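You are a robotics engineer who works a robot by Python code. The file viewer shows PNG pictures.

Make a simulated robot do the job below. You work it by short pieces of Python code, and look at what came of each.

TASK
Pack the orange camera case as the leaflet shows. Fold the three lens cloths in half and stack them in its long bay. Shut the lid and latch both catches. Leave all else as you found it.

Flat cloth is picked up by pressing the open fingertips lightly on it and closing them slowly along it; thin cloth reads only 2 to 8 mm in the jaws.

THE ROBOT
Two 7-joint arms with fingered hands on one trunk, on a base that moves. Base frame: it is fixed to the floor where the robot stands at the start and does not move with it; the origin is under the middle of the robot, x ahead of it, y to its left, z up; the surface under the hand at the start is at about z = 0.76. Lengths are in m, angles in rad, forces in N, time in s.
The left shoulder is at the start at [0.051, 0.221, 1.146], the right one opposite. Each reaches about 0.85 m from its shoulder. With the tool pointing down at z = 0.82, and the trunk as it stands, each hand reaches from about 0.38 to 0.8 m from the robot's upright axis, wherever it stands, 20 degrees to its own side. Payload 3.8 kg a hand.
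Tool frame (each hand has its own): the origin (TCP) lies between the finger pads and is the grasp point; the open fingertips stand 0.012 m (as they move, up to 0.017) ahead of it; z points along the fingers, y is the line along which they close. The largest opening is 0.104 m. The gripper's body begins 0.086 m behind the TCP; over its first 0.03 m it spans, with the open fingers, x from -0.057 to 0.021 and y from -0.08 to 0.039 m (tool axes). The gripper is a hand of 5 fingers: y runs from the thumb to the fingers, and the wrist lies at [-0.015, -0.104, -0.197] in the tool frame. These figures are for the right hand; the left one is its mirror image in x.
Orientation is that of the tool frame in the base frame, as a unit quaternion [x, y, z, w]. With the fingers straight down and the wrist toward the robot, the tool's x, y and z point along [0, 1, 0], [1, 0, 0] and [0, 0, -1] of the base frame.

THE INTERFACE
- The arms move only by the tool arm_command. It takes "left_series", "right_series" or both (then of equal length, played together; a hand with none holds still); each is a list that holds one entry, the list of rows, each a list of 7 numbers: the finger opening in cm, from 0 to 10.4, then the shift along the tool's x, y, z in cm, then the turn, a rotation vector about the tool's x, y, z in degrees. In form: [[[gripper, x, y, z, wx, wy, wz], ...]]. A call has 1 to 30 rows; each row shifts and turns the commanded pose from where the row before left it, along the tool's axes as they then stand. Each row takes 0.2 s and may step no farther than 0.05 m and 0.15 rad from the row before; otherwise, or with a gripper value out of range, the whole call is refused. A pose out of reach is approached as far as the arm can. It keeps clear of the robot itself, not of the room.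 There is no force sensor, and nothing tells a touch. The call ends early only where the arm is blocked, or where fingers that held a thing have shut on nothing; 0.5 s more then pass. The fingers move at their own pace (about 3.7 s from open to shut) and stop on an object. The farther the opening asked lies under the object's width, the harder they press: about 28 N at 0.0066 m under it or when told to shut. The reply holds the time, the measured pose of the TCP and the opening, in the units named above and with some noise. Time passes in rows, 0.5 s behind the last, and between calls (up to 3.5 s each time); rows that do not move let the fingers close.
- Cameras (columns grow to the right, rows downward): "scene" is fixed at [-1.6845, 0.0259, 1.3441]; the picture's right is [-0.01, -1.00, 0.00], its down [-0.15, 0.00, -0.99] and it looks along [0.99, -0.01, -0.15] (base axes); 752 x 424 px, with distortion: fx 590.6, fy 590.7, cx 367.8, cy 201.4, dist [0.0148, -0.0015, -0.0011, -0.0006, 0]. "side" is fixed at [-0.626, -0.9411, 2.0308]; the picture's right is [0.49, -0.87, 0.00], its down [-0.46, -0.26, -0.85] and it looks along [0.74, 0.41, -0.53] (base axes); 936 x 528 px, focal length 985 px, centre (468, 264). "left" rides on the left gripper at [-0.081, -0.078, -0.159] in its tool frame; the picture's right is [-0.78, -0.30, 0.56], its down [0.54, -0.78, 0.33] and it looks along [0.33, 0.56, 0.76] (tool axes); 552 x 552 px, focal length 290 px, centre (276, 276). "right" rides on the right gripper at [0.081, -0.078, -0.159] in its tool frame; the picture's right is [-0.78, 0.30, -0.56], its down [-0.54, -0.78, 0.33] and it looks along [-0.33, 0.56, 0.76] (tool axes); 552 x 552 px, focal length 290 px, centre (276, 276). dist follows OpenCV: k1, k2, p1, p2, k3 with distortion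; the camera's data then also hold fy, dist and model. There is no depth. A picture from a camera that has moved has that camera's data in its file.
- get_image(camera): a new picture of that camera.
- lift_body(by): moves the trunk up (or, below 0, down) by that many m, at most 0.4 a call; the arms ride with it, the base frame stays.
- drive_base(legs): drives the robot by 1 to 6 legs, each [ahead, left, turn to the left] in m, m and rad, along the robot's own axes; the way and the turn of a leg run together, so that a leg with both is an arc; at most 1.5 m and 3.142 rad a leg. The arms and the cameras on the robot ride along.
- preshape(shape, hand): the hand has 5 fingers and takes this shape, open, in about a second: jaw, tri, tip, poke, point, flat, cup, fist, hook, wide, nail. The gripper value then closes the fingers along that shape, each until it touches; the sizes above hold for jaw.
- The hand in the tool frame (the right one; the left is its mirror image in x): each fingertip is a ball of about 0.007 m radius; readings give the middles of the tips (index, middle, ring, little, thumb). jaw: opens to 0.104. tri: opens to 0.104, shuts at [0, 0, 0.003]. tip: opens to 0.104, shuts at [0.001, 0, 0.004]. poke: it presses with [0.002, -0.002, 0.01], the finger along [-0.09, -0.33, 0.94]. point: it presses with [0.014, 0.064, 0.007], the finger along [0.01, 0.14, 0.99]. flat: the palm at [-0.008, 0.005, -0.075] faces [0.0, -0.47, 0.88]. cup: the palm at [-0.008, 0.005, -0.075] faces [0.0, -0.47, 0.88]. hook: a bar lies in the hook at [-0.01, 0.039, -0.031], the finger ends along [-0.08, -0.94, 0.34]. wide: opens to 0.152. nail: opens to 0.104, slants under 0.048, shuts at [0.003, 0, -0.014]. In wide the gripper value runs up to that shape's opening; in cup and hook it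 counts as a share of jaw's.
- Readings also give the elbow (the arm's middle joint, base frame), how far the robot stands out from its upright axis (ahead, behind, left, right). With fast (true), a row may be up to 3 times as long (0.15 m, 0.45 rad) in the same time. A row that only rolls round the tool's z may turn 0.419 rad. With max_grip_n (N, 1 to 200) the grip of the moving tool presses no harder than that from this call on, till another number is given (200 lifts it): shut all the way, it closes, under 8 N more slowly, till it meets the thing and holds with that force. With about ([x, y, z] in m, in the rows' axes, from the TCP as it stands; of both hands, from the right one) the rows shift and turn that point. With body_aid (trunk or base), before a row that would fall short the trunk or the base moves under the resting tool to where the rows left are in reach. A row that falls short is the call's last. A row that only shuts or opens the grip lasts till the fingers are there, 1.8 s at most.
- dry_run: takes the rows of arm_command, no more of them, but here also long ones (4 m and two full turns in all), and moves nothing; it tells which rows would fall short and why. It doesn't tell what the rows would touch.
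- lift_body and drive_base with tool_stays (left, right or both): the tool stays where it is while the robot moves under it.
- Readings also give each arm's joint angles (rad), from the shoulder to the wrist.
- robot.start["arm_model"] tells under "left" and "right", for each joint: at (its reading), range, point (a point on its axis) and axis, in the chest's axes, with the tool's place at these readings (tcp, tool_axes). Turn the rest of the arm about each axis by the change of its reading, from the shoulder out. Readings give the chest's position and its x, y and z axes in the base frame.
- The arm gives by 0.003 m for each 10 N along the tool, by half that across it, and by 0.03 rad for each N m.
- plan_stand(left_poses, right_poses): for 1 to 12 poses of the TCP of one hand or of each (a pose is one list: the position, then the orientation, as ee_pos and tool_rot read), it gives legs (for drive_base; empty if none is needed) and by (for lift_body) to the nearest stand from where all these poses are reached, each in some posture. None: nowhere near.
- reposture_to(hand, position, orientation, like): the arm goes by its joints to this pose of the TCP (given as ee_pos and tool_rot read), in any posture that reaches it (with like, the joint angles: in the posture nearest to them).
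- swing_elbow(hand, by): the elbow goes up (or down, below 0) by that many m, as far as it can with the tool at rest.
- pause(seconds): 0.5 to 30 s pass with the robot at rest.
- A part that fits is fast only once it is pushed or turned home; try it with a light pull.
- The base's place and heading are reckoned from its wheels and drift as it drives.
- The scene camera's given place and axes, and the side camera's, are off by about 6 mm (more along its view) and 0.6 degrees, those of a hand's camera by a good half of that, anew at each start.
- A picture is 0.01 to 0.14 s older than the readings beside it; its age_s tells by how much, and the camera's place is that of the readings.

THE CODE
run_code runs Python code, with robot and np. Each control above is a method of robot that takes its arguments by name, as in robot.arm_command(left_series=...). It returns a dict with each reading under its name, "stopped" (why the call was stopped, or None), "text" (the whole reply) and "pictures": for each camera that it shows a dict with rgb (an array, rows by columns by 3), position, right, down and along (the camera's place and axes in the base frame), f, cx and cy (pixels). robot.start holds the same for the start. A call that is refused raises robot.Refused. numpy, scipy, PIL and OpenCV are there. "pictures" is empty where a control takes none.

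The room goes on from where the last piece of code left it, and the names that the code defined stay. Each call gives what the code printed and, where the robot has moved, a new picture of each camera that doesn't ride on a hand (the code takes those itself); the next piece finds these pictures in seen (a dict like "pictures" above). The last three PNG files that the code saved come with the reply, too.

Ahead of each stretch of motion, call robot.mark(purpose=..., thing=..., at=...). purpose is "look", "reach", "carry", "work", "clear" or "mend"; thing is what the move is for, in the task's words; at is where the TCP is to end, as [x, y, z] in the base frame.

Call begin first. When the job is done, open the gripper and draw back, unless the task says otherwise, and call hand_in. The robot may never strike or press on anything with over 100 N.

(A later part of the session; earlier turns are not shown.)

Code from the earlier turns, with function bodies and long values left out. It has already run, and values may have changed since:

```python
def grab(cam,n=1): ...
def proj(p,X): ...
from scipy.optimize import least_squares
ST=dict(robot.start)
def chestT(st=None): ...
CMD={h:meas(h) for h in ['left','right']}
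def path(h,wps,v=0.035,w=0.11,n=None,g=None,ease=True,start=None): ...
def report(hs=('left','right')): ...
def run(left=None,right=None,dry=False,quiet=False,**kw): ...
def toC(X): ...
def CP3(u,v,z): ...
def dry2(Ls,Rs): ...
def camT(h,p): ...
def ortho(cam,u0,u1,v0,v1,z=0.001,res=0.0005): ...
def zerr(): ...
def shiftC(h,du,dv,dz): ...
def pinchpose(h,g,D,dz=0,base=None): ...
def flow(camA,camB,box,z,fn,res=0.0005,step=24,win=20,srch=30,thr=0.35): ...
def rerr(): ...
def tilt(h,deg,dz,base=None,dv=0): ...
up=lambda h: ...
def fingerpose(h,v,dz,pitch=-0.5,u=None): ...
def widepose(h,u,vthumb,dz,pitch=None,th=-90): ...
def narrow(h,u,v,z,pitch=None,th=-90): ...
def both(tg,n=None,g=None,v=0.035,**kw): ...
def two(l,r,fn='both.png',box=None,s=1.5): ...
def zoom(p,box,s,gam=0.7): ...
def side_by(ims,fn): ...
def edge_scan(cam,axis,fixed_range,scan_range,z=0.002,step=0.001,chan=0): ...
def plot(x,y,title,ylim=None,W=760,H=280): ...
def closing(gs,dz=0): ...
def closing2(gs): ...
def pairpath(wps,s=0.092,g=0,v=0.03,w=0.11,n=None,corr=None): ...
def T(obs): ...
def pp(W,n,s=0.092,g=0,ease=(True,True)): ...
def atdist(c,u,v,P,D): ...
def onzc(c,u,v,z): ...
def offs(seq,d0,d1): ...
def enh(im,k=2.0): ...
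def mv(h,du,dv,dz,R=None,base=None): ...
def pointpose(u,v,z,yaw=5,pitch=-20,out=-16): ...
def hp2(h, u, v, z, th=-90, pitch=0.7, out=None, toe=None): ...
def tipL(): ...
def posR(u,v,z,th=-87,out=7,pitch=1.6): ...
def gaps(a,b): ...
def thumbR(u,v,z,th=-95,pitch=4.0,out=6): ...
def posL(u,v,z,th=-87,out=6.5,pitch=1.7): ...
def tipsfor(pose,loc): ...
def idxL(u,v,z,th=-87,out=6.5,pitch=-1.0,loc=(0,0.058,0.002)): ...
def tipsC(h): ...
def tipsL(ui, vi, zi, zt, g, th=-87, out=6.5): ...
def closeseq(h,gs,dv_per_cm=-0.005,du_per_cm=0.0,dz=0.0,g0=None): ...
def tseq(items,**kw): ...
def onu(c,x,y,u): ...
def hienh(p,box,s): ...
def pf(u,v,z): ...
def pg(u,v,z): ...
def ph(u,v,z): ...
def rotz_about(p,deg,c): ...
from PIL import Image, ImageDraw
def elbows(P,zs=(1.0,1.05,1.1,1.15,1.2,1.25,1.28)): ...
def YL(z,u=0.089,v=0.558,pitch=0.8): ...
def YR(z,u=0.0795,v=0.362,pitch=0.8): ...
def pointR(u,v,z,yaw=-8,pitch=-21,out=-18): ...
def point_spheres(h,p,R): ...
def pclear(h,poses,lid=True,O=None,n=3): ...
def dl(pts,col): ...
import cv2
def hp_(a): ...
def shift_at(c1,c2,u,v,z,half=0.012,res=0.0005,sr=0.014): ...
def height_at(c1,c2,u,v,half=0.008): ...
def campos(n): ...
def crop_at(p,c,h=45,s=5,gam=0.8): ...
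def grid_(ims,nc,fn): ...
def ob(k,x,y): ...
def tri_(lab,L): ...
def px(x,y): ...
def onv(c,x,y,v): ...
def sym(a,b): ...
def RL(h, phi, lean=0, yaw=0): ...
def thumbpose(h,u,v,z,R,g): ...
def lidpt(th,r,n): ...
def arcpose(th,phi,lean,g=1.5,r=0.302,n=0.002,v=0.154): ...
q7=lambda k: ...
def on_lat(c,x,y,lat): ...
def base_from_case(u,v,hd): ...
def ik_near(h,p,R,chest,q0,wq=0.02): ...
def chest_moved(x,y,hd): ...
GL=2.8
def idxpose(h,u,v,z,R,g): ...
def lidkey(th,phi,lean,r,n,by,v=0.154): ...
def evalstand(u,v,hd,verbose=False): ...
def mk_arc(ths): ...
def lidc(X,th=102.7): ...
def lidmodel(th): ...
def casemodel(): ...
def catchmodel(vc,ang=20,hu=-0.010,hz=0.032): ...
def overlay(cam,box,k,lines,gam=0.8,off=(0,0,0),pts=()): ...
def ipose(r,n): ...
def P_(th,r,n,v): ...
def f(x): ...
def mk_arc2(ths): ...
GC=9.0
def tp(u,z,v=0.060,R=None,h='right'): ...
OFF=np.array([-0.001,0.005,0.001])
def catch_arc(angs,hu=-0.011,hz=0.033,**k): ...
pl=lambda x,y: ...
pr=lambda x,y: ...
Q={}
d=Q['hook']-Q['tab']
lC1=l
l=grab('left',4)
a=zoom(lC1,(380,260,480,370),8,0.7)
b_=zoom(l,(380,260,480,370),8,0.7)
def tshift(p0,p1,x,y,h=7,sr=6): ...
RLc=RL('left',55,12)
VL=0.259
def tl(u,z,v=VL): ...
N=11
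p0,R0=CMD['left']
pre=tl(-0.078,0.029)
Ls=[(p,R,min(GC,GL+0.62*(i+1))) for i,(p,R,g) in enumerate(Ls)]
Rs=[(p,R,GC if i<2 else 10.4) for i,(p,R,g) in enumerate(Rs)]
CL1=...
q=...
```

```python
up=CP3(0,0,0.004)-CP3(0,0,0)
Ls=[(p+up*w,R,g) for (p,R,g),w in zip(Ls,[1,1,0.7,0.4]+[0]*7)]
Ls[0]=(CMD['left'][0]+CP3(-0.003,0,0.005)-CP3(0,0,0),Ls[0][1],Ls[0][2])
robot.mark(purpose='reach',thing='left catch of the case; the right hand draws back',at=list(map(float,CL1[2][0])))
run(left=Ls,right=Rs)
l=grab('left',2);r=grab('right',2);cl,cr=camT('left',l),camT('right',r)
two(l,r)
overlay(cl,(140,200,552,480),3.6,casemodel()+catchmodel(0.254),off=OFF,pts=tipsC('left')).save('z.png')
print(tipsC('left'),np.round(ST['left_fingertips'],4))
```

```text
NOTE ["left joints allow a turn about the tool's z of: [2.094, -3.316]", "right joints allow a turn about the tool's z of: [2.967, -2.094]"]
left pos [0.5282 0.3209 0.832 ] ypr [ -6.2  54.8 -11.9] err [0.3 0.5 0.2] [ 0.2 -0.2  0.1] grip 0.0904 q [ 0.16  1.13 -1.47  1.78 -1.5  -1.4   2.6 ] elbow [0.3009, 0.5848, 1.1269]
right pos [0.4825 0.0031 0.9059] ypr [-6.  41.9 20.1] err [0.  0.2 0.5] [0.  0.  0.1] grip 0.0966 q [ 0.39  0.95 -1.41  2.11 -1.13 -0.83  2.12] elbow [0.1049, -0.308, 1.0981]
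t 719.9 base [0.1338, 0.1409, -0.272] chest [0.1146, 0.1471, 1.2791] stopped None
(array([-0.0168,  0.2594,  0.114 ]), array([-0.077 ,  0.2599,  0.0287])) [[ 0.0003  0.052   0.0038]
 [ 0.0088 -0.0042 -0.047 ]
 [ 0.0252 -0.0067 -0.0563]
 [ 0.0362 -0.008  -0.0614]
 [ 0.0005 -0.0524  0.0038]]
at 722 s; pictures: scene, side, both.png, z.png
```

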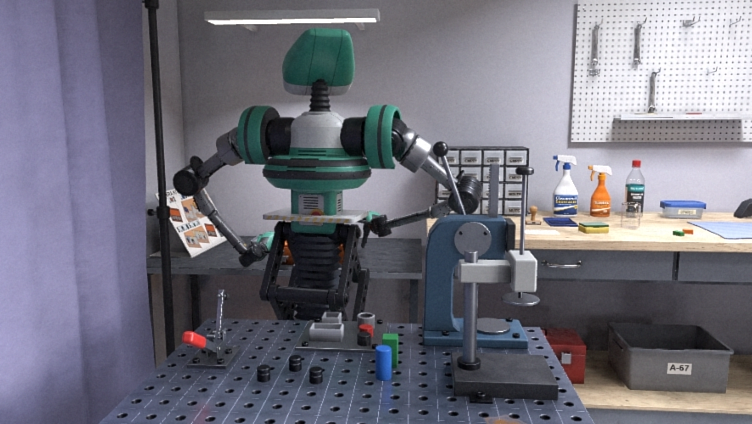

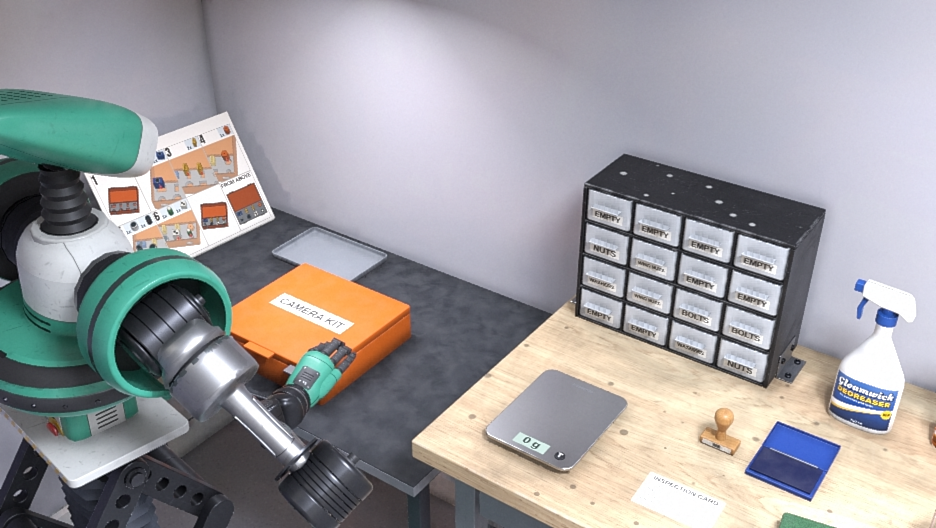

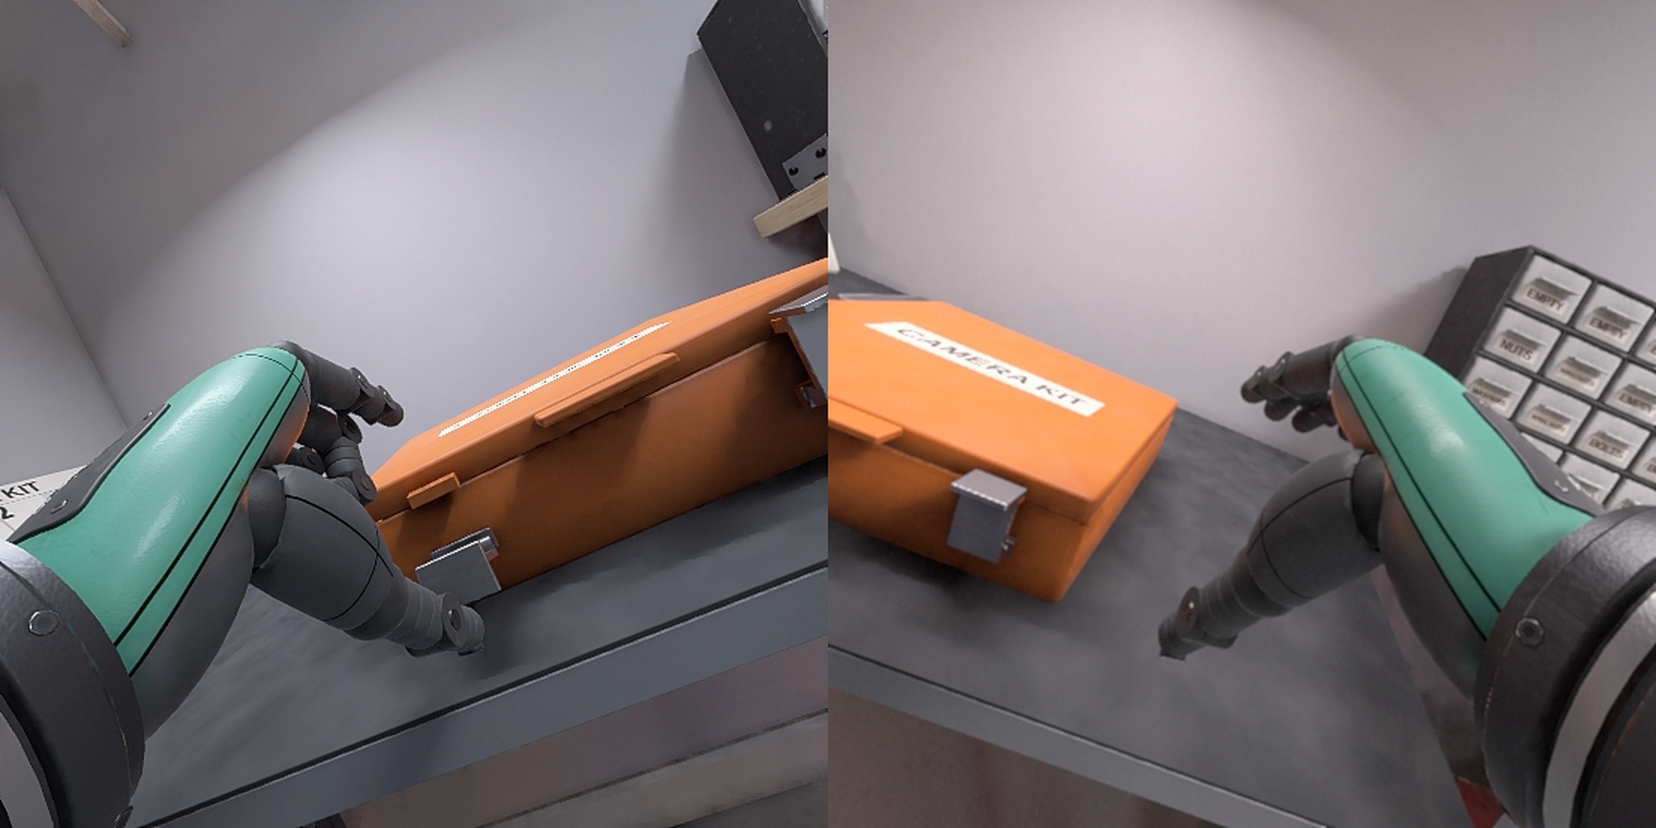

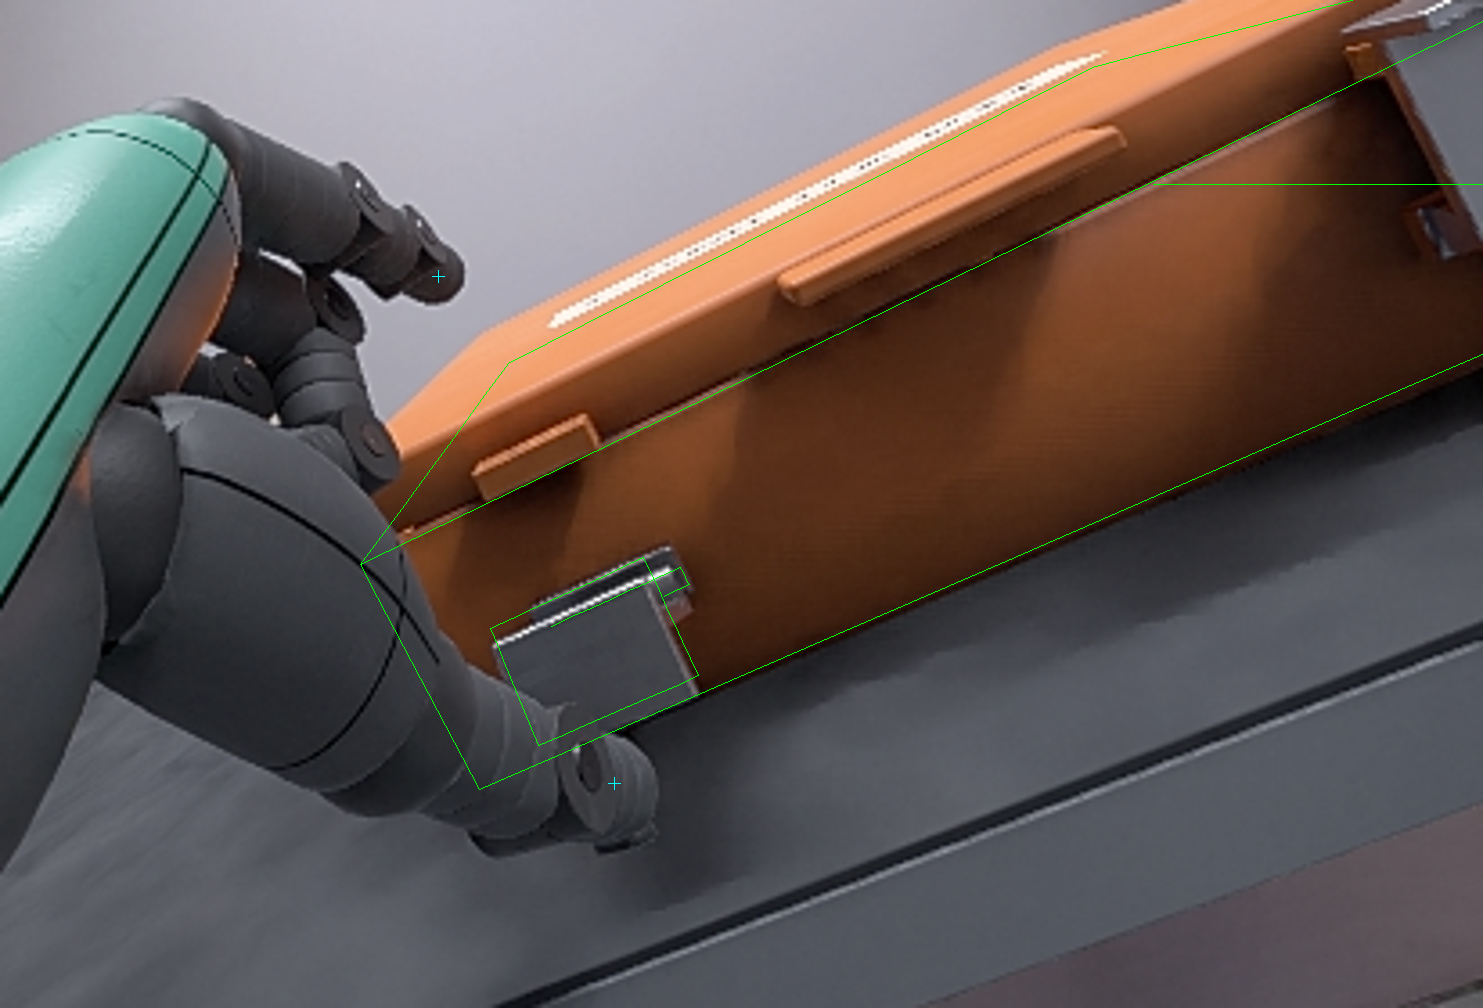

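```python
dz=CP3(0,0,-0.002)-CP3(0,0,0)
CL1=[tl(-0.067,0.020),tl(-0.057,0.0165),tl(-0.054,0.0165)]+catch_arc([2,13,25,37,46],v=VL,R=RLc,h='left')+[tl(-0.0365,0.056),tl(-0.0335,0.058),tl(-0.031,0.059),tl(-0.0295,0.059)]
CL1=[(p+dz,R,g) for p,R,g in CL1]
robot.mark(purpose='work',thing='left catch: swing it up and press it home',at=list(map(float,CL1[-1][0])))
r0=r
run(left=CL1)
l=grab('left',2);r=grab('right',2);cl,cr=camT('left',l),camT('right',r)
two(l,r);zoom(l,(230,300,400,470),7,0.7).save('z.png')
print(tipsC('left'),'case shift in right cam',tshift(r0,r,175,333),tshift(r0,r,230,268))
```

```text
NOTE ["left joints allow a turn about the tool's z of: [1.92, -3.316]"]
left pos [0.5759 0.3156 0.86  ] ypr [ -6.   54.7 -12.1] err [-0.3  0.1  0.2] [ 0.3 -0.2  0. ] grip 0.0904 q [ 0.26  1.18 -1.45  1.83 -1.42 -1.3   2.59] elbow [0.315, 0.5889, 1.1451]
t 724.7 base [0.1338, 0.1409, -0.272] chest [0.1145, 0.1471, 1.2796] stopped None
(array([0.0312, 0.2591, 0.142 ]), array([-0.0293,  0.2592,  0.058 ])) case shift in right cam (1.0, 0.0, 0.0) (1.0, 0.0, 0.0)
at 726 s; pictures: scene, side, both.png, z.png
```

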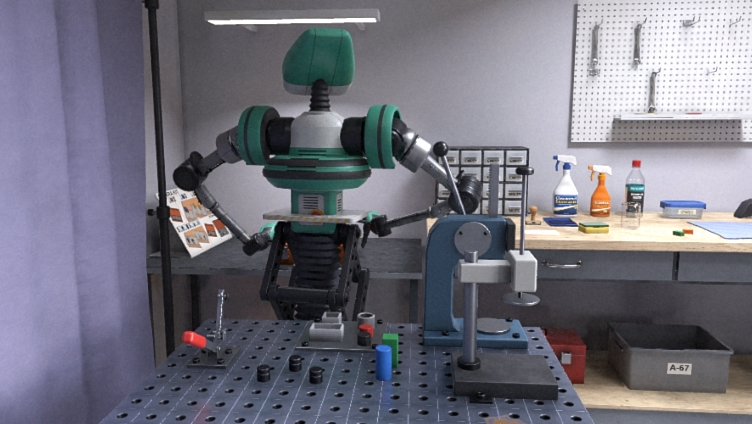

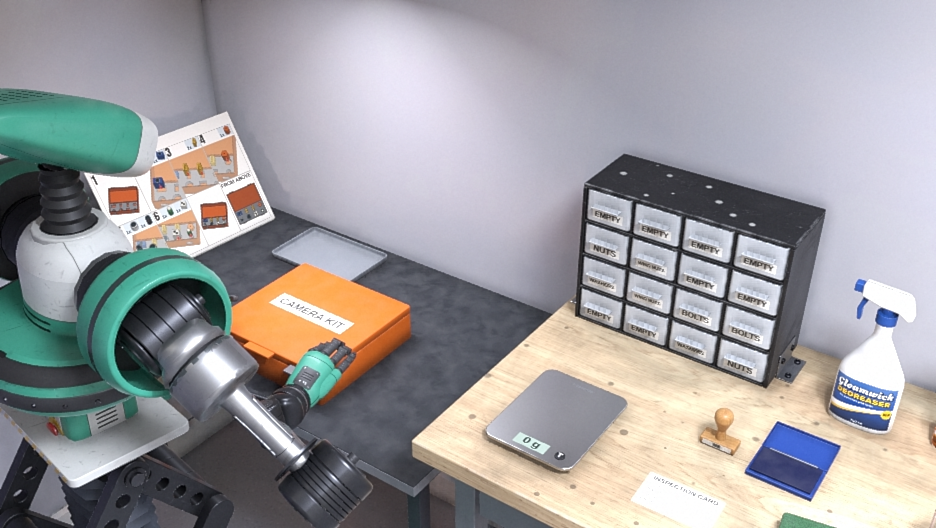

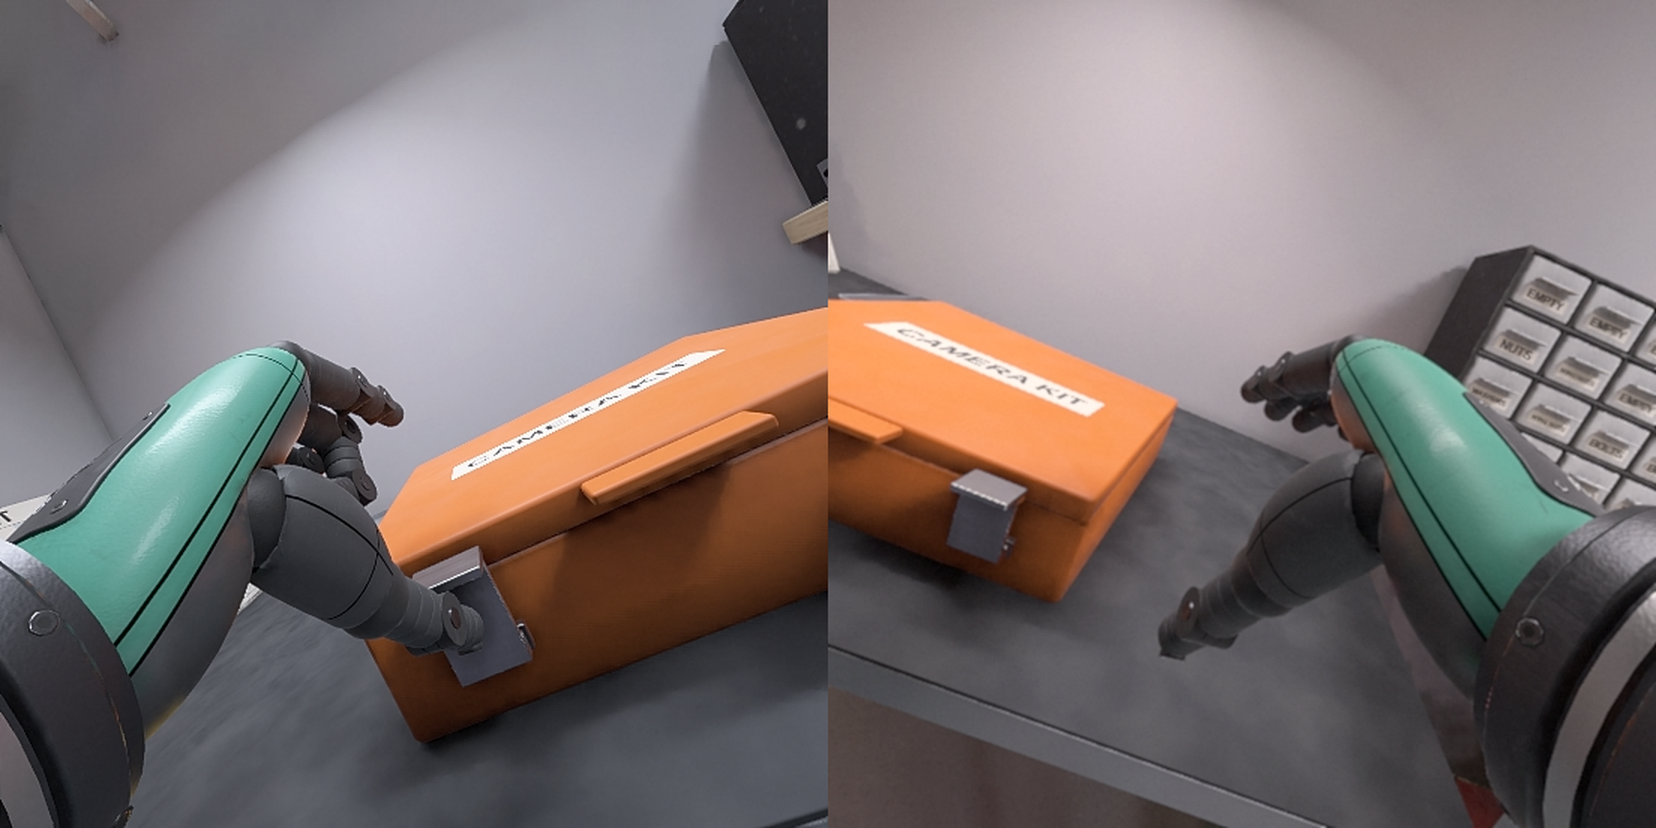

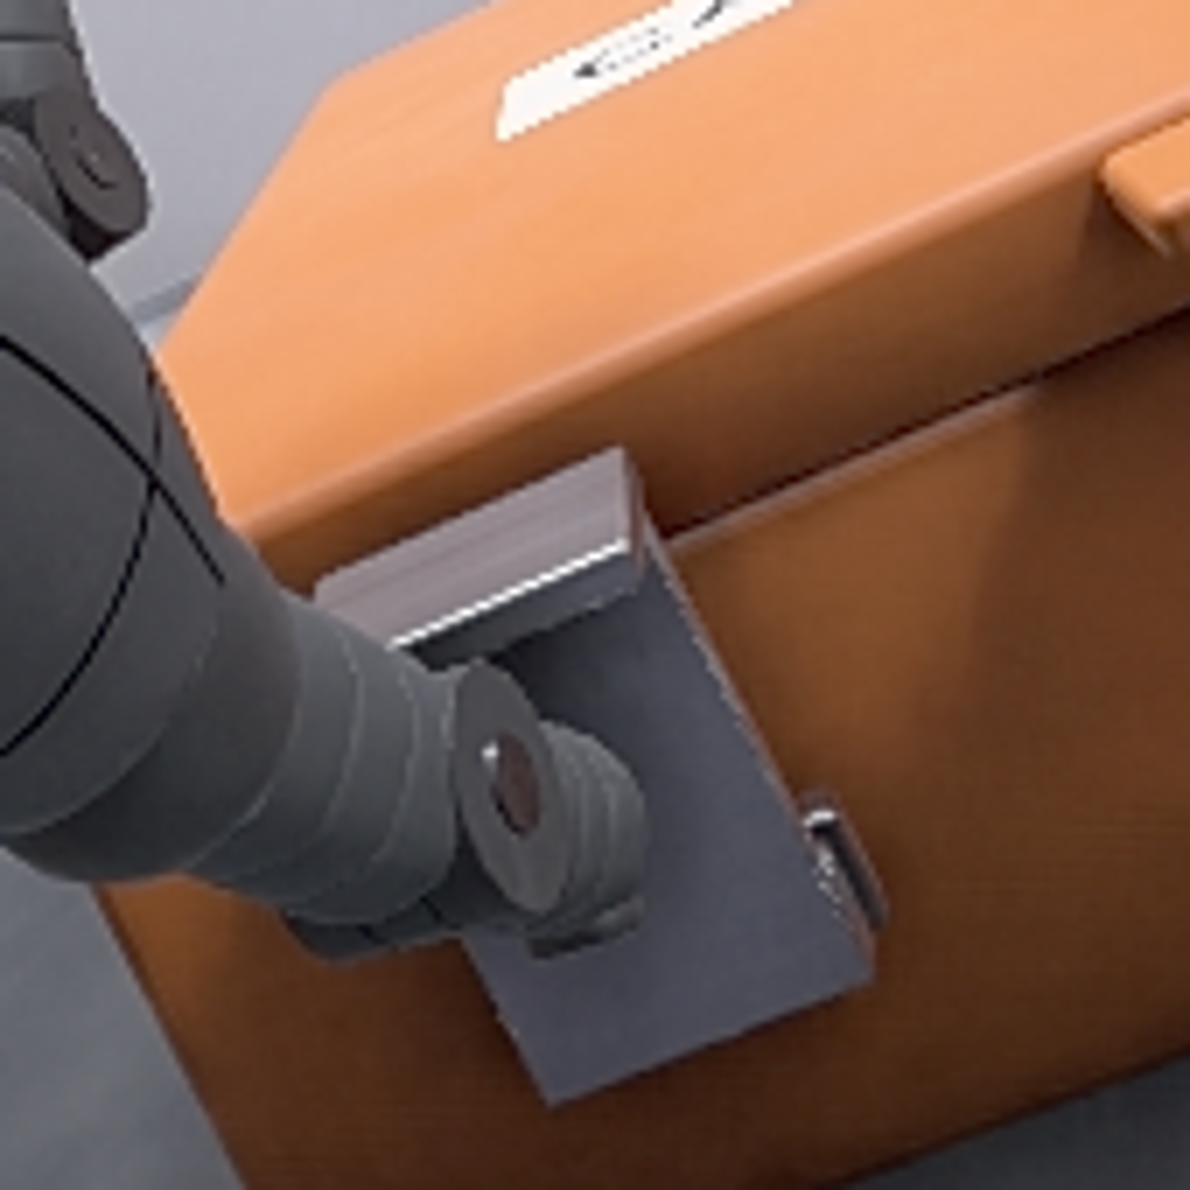

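```python
def catchpts(ang,vc,hu,hz,Lr=0.0445):
    a=np.radians(ang);er=np.array([-np.cos(a),np.sin(a)]);en=np.array([np.sin(a),np.cos(a)])
    P=lambda r,n,v:np.array([hu+r*er[0]+n*en[0],v,hz+r*er[1]+n*en[1]])
    return {'hookR':P(Lr,0.0040,vc-0.0158),'tabR':P(Lr,-0.0184,vc-0.0158),'hookL':P(Lr,0.0040,vc+0.0158),'tabL':P(Lr,-0.0184,vc+0.0158),'footR':P(-0.002,-0.0065,vc-0.0158),'footL':P(-0.002,-0.0065,vc+0.0158)}
def fitcatch(cam,obs,vc):
    f=lambda x:np.concatenate([proj(cam,CP3(*catchpts(x[0],x[1],x[2],x[3])[k]))-np.array(q) for k,q in obs.items()])
    rr=least_squares(f,[88,vc,-0.011,0.033]);return rr.x.round(4),rr.fun.round(1)
o7=lambda x,y:(230+x/7-0.5,300+y/7-0.5)
print('left',fitcatch(cl,{'hookR':o7(621,445),'tabR':o7(632,538),'hookL':o7(316,580),'footR':o7(868,980),'footL':o7(550,1108)},0.259))
o10=lambda x,y:(380+x/10-0.5,260+y/10-0.5)
print('right',fitcatch(camT('left',lC1),{'hookL':o10(128,290),'tabL':o10(288,355),'hookR':o10(592,110),'tabR':o10(805,158),'footR':o10(897,830),'footL':o10(428,1020)},0.061))
```

```text
left (array([91.9706,  0.2599, -0.0138,  0.032 ]), array([ 0.5, -0.2, -1.4,  0.5,  0.5,  0.3,  1.2, -0.6, -0.7,  0. ]))
right (array([91.0233,  0.0608, -0.0108,  0.0306]), array([-1. ,  0.7, -0.5,  1. , -0.7,  0.4,  0.8, -0.2,  1.2, -0.7,  0.1, -1.2]))
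at 726 s; pictures: none, as the robot has not moved
```

```python
Ls=path('left',[tl(-0.052,0.053,0.257)[:2],thumbpose('left',-0.08,0.24,0.07,RL('left',48,12),GC),thumbpose('left',-0.095,0.215,0.13,RL('left',34,10),GC)],g=10.4,n=9)
Ls=[(p,R,GC if i<2 else 10.4) for i,(p,R,g) in enumerate(Ls)]
print([toC(p+R@np.array([0,-g/200-0.0075,0.003])).round(3) for p,R,g in Ls])
q=np.array(ST['left_joint angles'])
for p,R,g in Ls:
    q,e,P=ik_near('left',p,R,chestT(),q);print(round(e,4),round(float(np.linalg.norm(P[3][:2]-[0.18,0.64])),3),q.round(2))
print(dry2(Ls,None),gaps(Ls,[CMD['right']]*len(Ls)))
```

```text
[array([-0.04 ,  0.258,  0.054]), array([-0.057,  0.256,  0.054]), array([-0.076,  0.248,  0.056]), array([-0.085,  0.239,  0.066]), array([-0.091,  0.233,  0.078]), array([-0.095,  0.227,  0.091]), array([-0.098,  0.221,  0.106]), array([-0.1  ,  0.217,  0.12 ]), array([-0.101,  0.215,  0.126])]
0.0 0.142 [ 0.25  1.17 -1.46  1.83 -1.43 -1.33  2.58]
0.0 0.138 [ 0.22  1.18 -1.47  1.86 -1.44 -1.35  2.56]
0.0 0.135 [ 0.22  1.22 -1.48  1.95 -1.39 -1.33  2.51]
0.0 0.133 [ 0.22  1.25 -1.47  2.04 -1.32 -1.29  2.45]
0.0 0.133 [ 0.23  1.29 -1.46  2.13 -1.25 -1.26  2.39]
0.0 0.133 [ 0.25  1.33 -1.45  2.21 -1.15 -1.23  2.33]
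0.0 0.133 [ 0.27  1.36 -1.43  2.29 -1.05 -1.21  2.26]
0.0 0.133 [ 0.29  1.4  -1.42  2.36 -0.96 -1.19  2.2 ]
0.0 0.133 [ 0.3   1.41 -1.41  2.39 -0.91 -1.18  2.17]
every row is in reach [0.212, 0.208, 0.193, 0.179, 0.167, 0.158, 0.15, 0.147, 0.146]
at 729 s; pictures: scene, side
```

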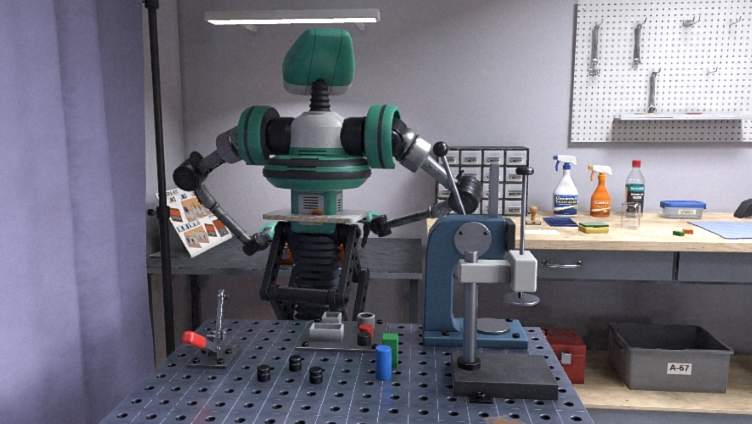

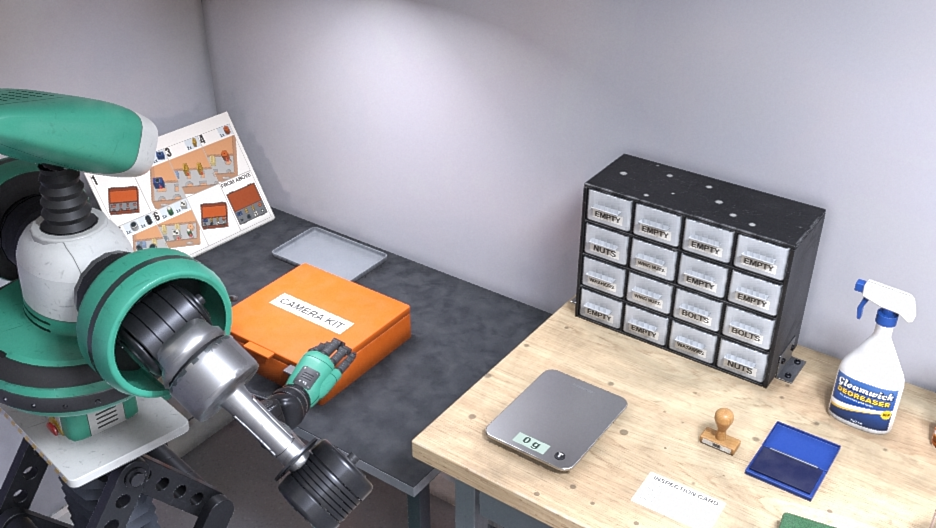

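```python
robot.mark(purpose='clear',thing='latched camera case',at=list(map(float,Ls[-1][0])))
run(left=Ls)
l=grab('left',2);r=grab('right',2);cl,cr=camT('left',l),camT('right',r)
two(l,r);zoom(l,(230,300,552,552),4,0.7).save('z.png')
print(tipsC('left'),tipsC('right'))
```

```text
NOTE ["left joints allow a turn about the tool's z of: [1.222, -1.745]"]
left pos [0.5206 0.2773 0.9203] ypr [-5.9 34.1 -9.9] err [0.1 0.4 0.4] [-0.1  0.1  0. ] grip 0.0904 q [ 0.27  1.41 -1.38  2.39 -0.92 -1.18  2.17] elbow [0.3098, 0.6169, 1.2072]
t 731.3 base [0.1338, 0.1409, -0.272] chest [0.1144, 0.1471, 1.2795] stopped None
(array([-0.0044,  0.2157,  0.1937]), array([-0.1025,  0.2157,  0.1276])) (array([-0.0184, -0.053 ,  0.1864]), array([-0.105 , -0.0595,  0.1066]))
at 733 s; pictures: scene, side, both.png, z.png
```

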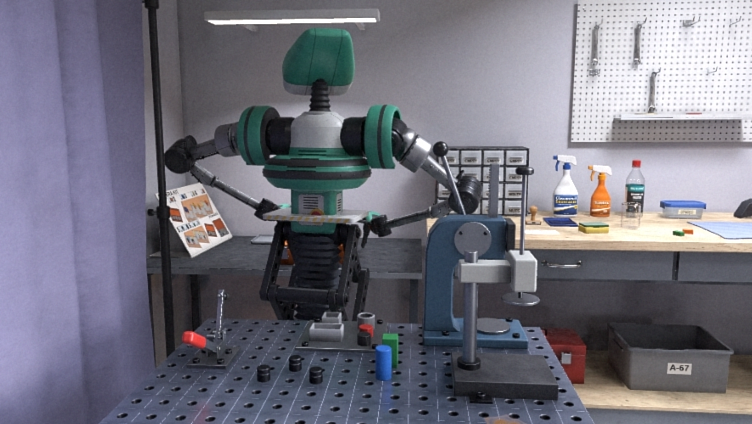

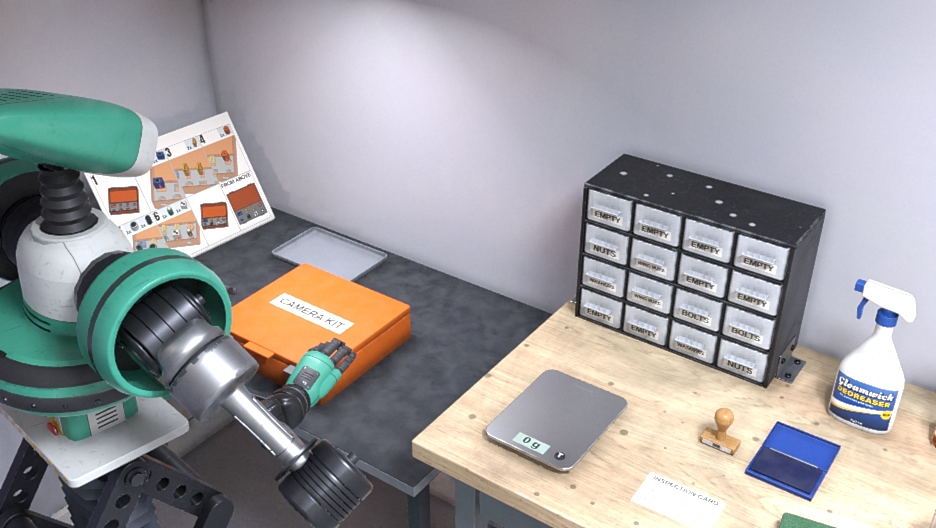

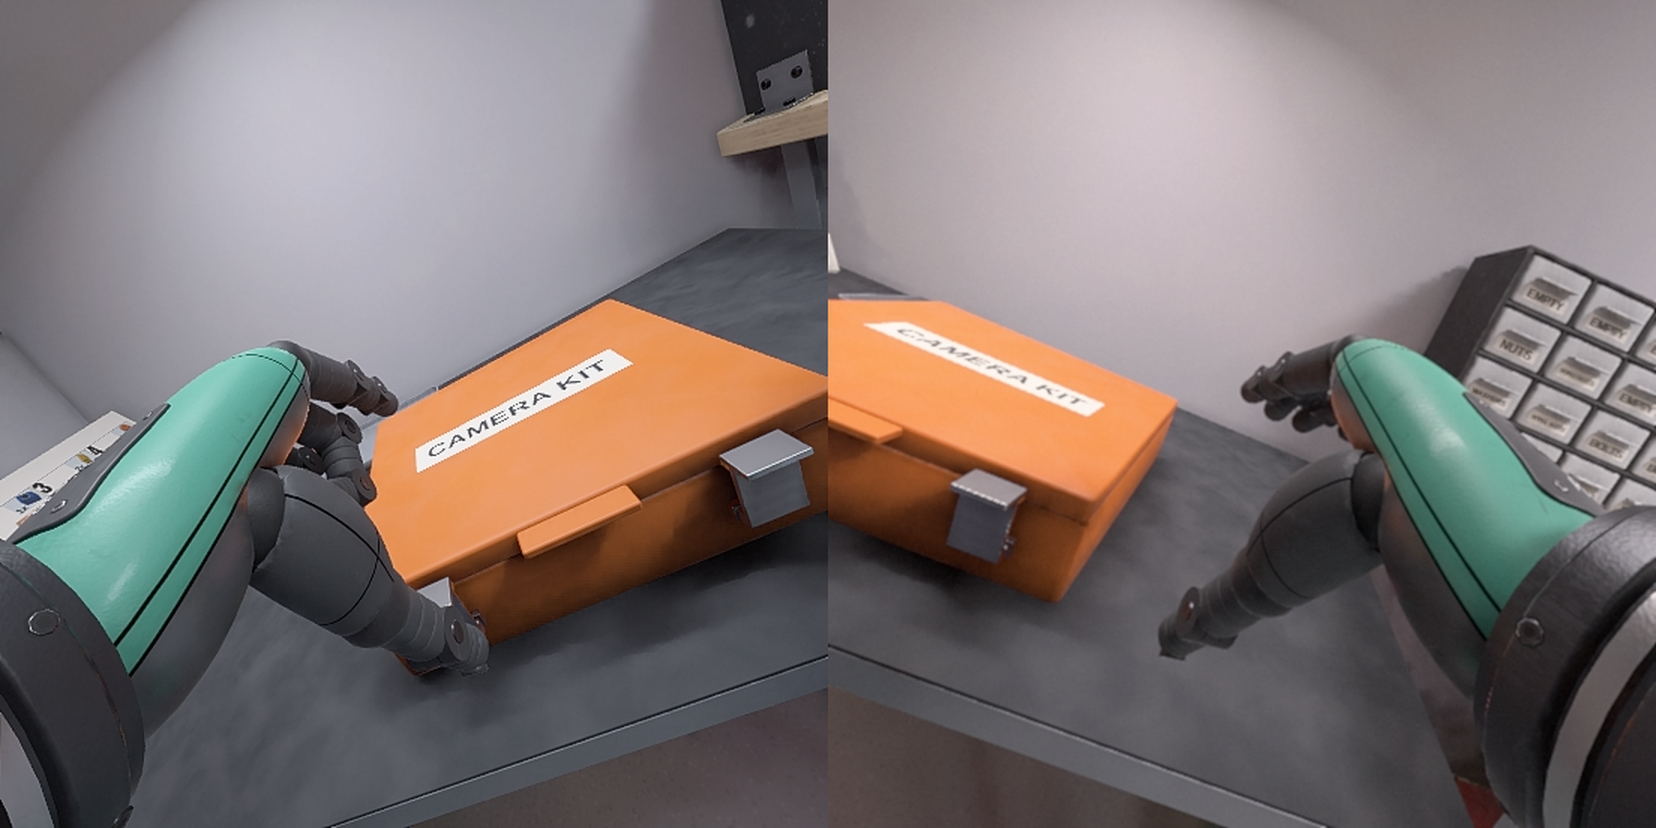

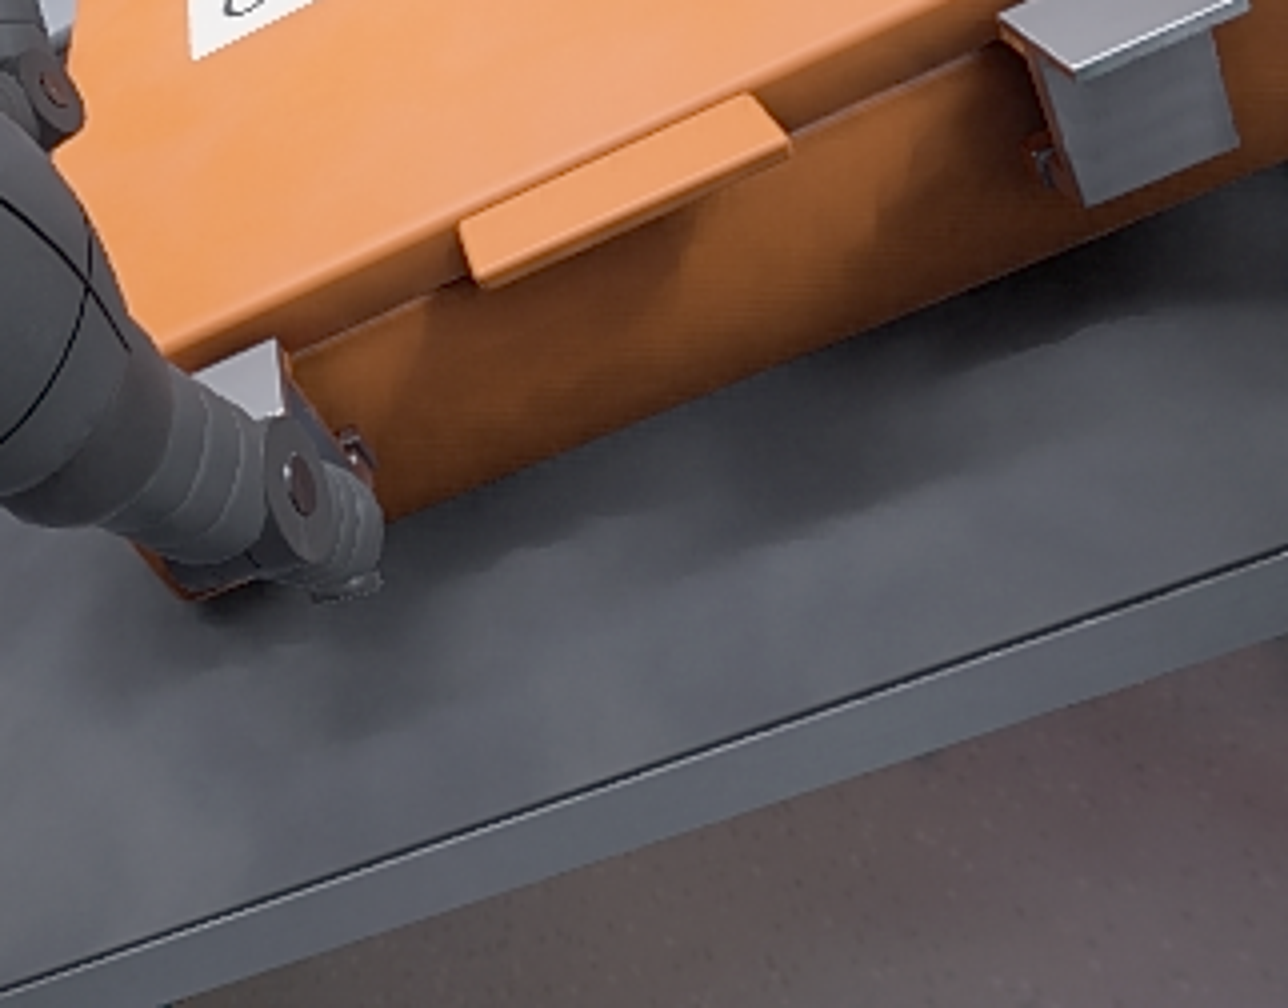

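```python
s=grab('side',3);c=grab('scene',3)
s0=robot.start['pictures']['side']['rgb'];c0=robot.start['pictures']['scene']['rgb']
Image.fromarray(np.vstack([np.hstack([s0,s['rgb']])])).save('z.png')
Image.fromarray(np.hstack([c0,c['rgb']])).save('z2.png')
P0={'rgb':s0}
for lab,(x,y) in {'leaflet':(262,212),'case corner':(404,335),'scale':(520,440),'stamp':(722,425),'ink pad':(790,465),'bottle':(870,400),'card':(680,490),'drawers':(700,300)}.items(): print(lab,tshift(P0,s,x,y,h=10))
```

```text
leaflet (1.0, 0.0, 0.0)
case corner (0.46, -5.0, 2.4000000000000004)
scale (1.0, 0.0, 0.0)
stamp (1.0, 0.0, 0.0)
ink pad (1.0, 0.0, 0.0)
bottle (1.0, 0.0, 0.0)
card (1.0, 0.0, 0.0)
drawers (1.0, 0.0, 0.0)
at 737 s; pictures: z.png, z2.png
```

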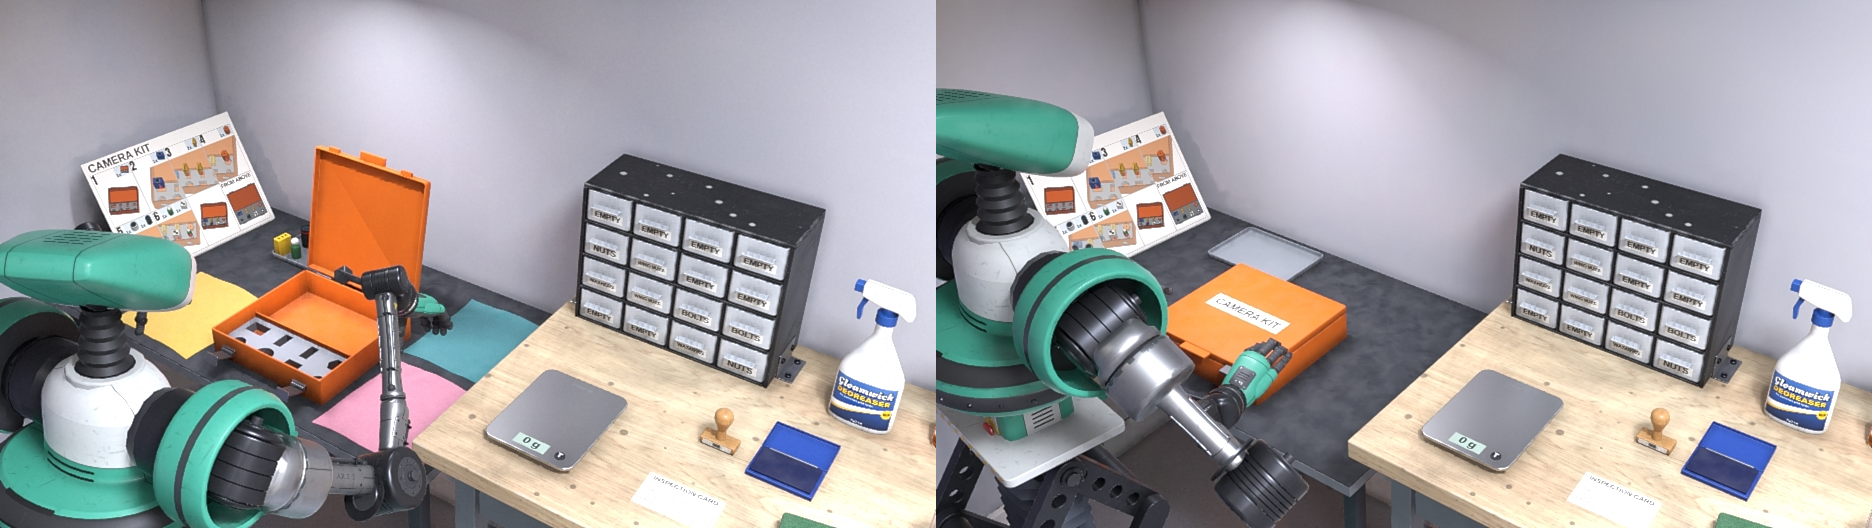

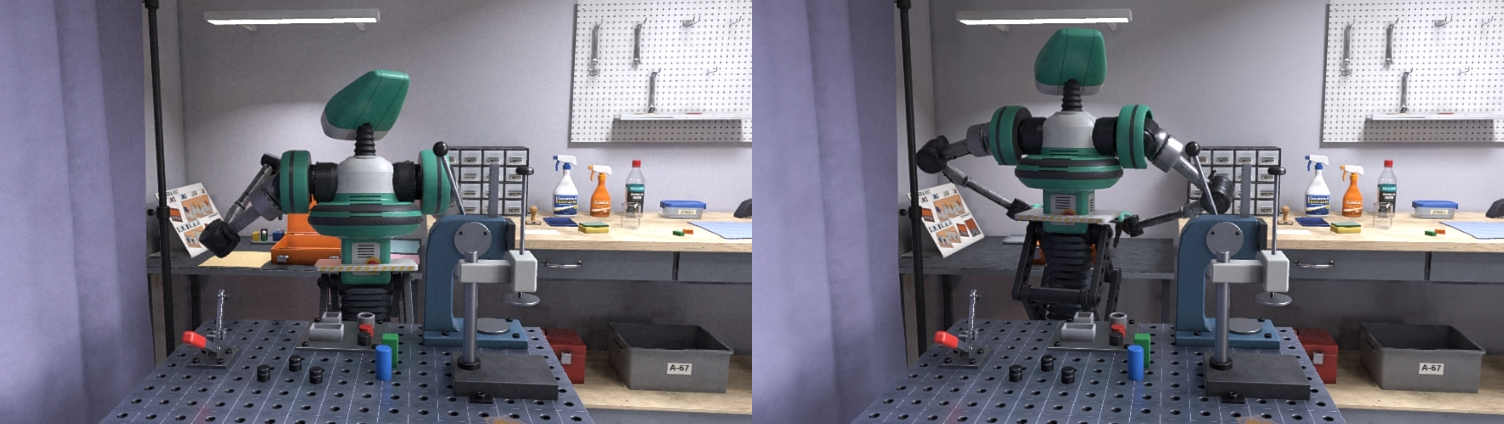

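Request:
hand_in()

```text
Handed in.
```

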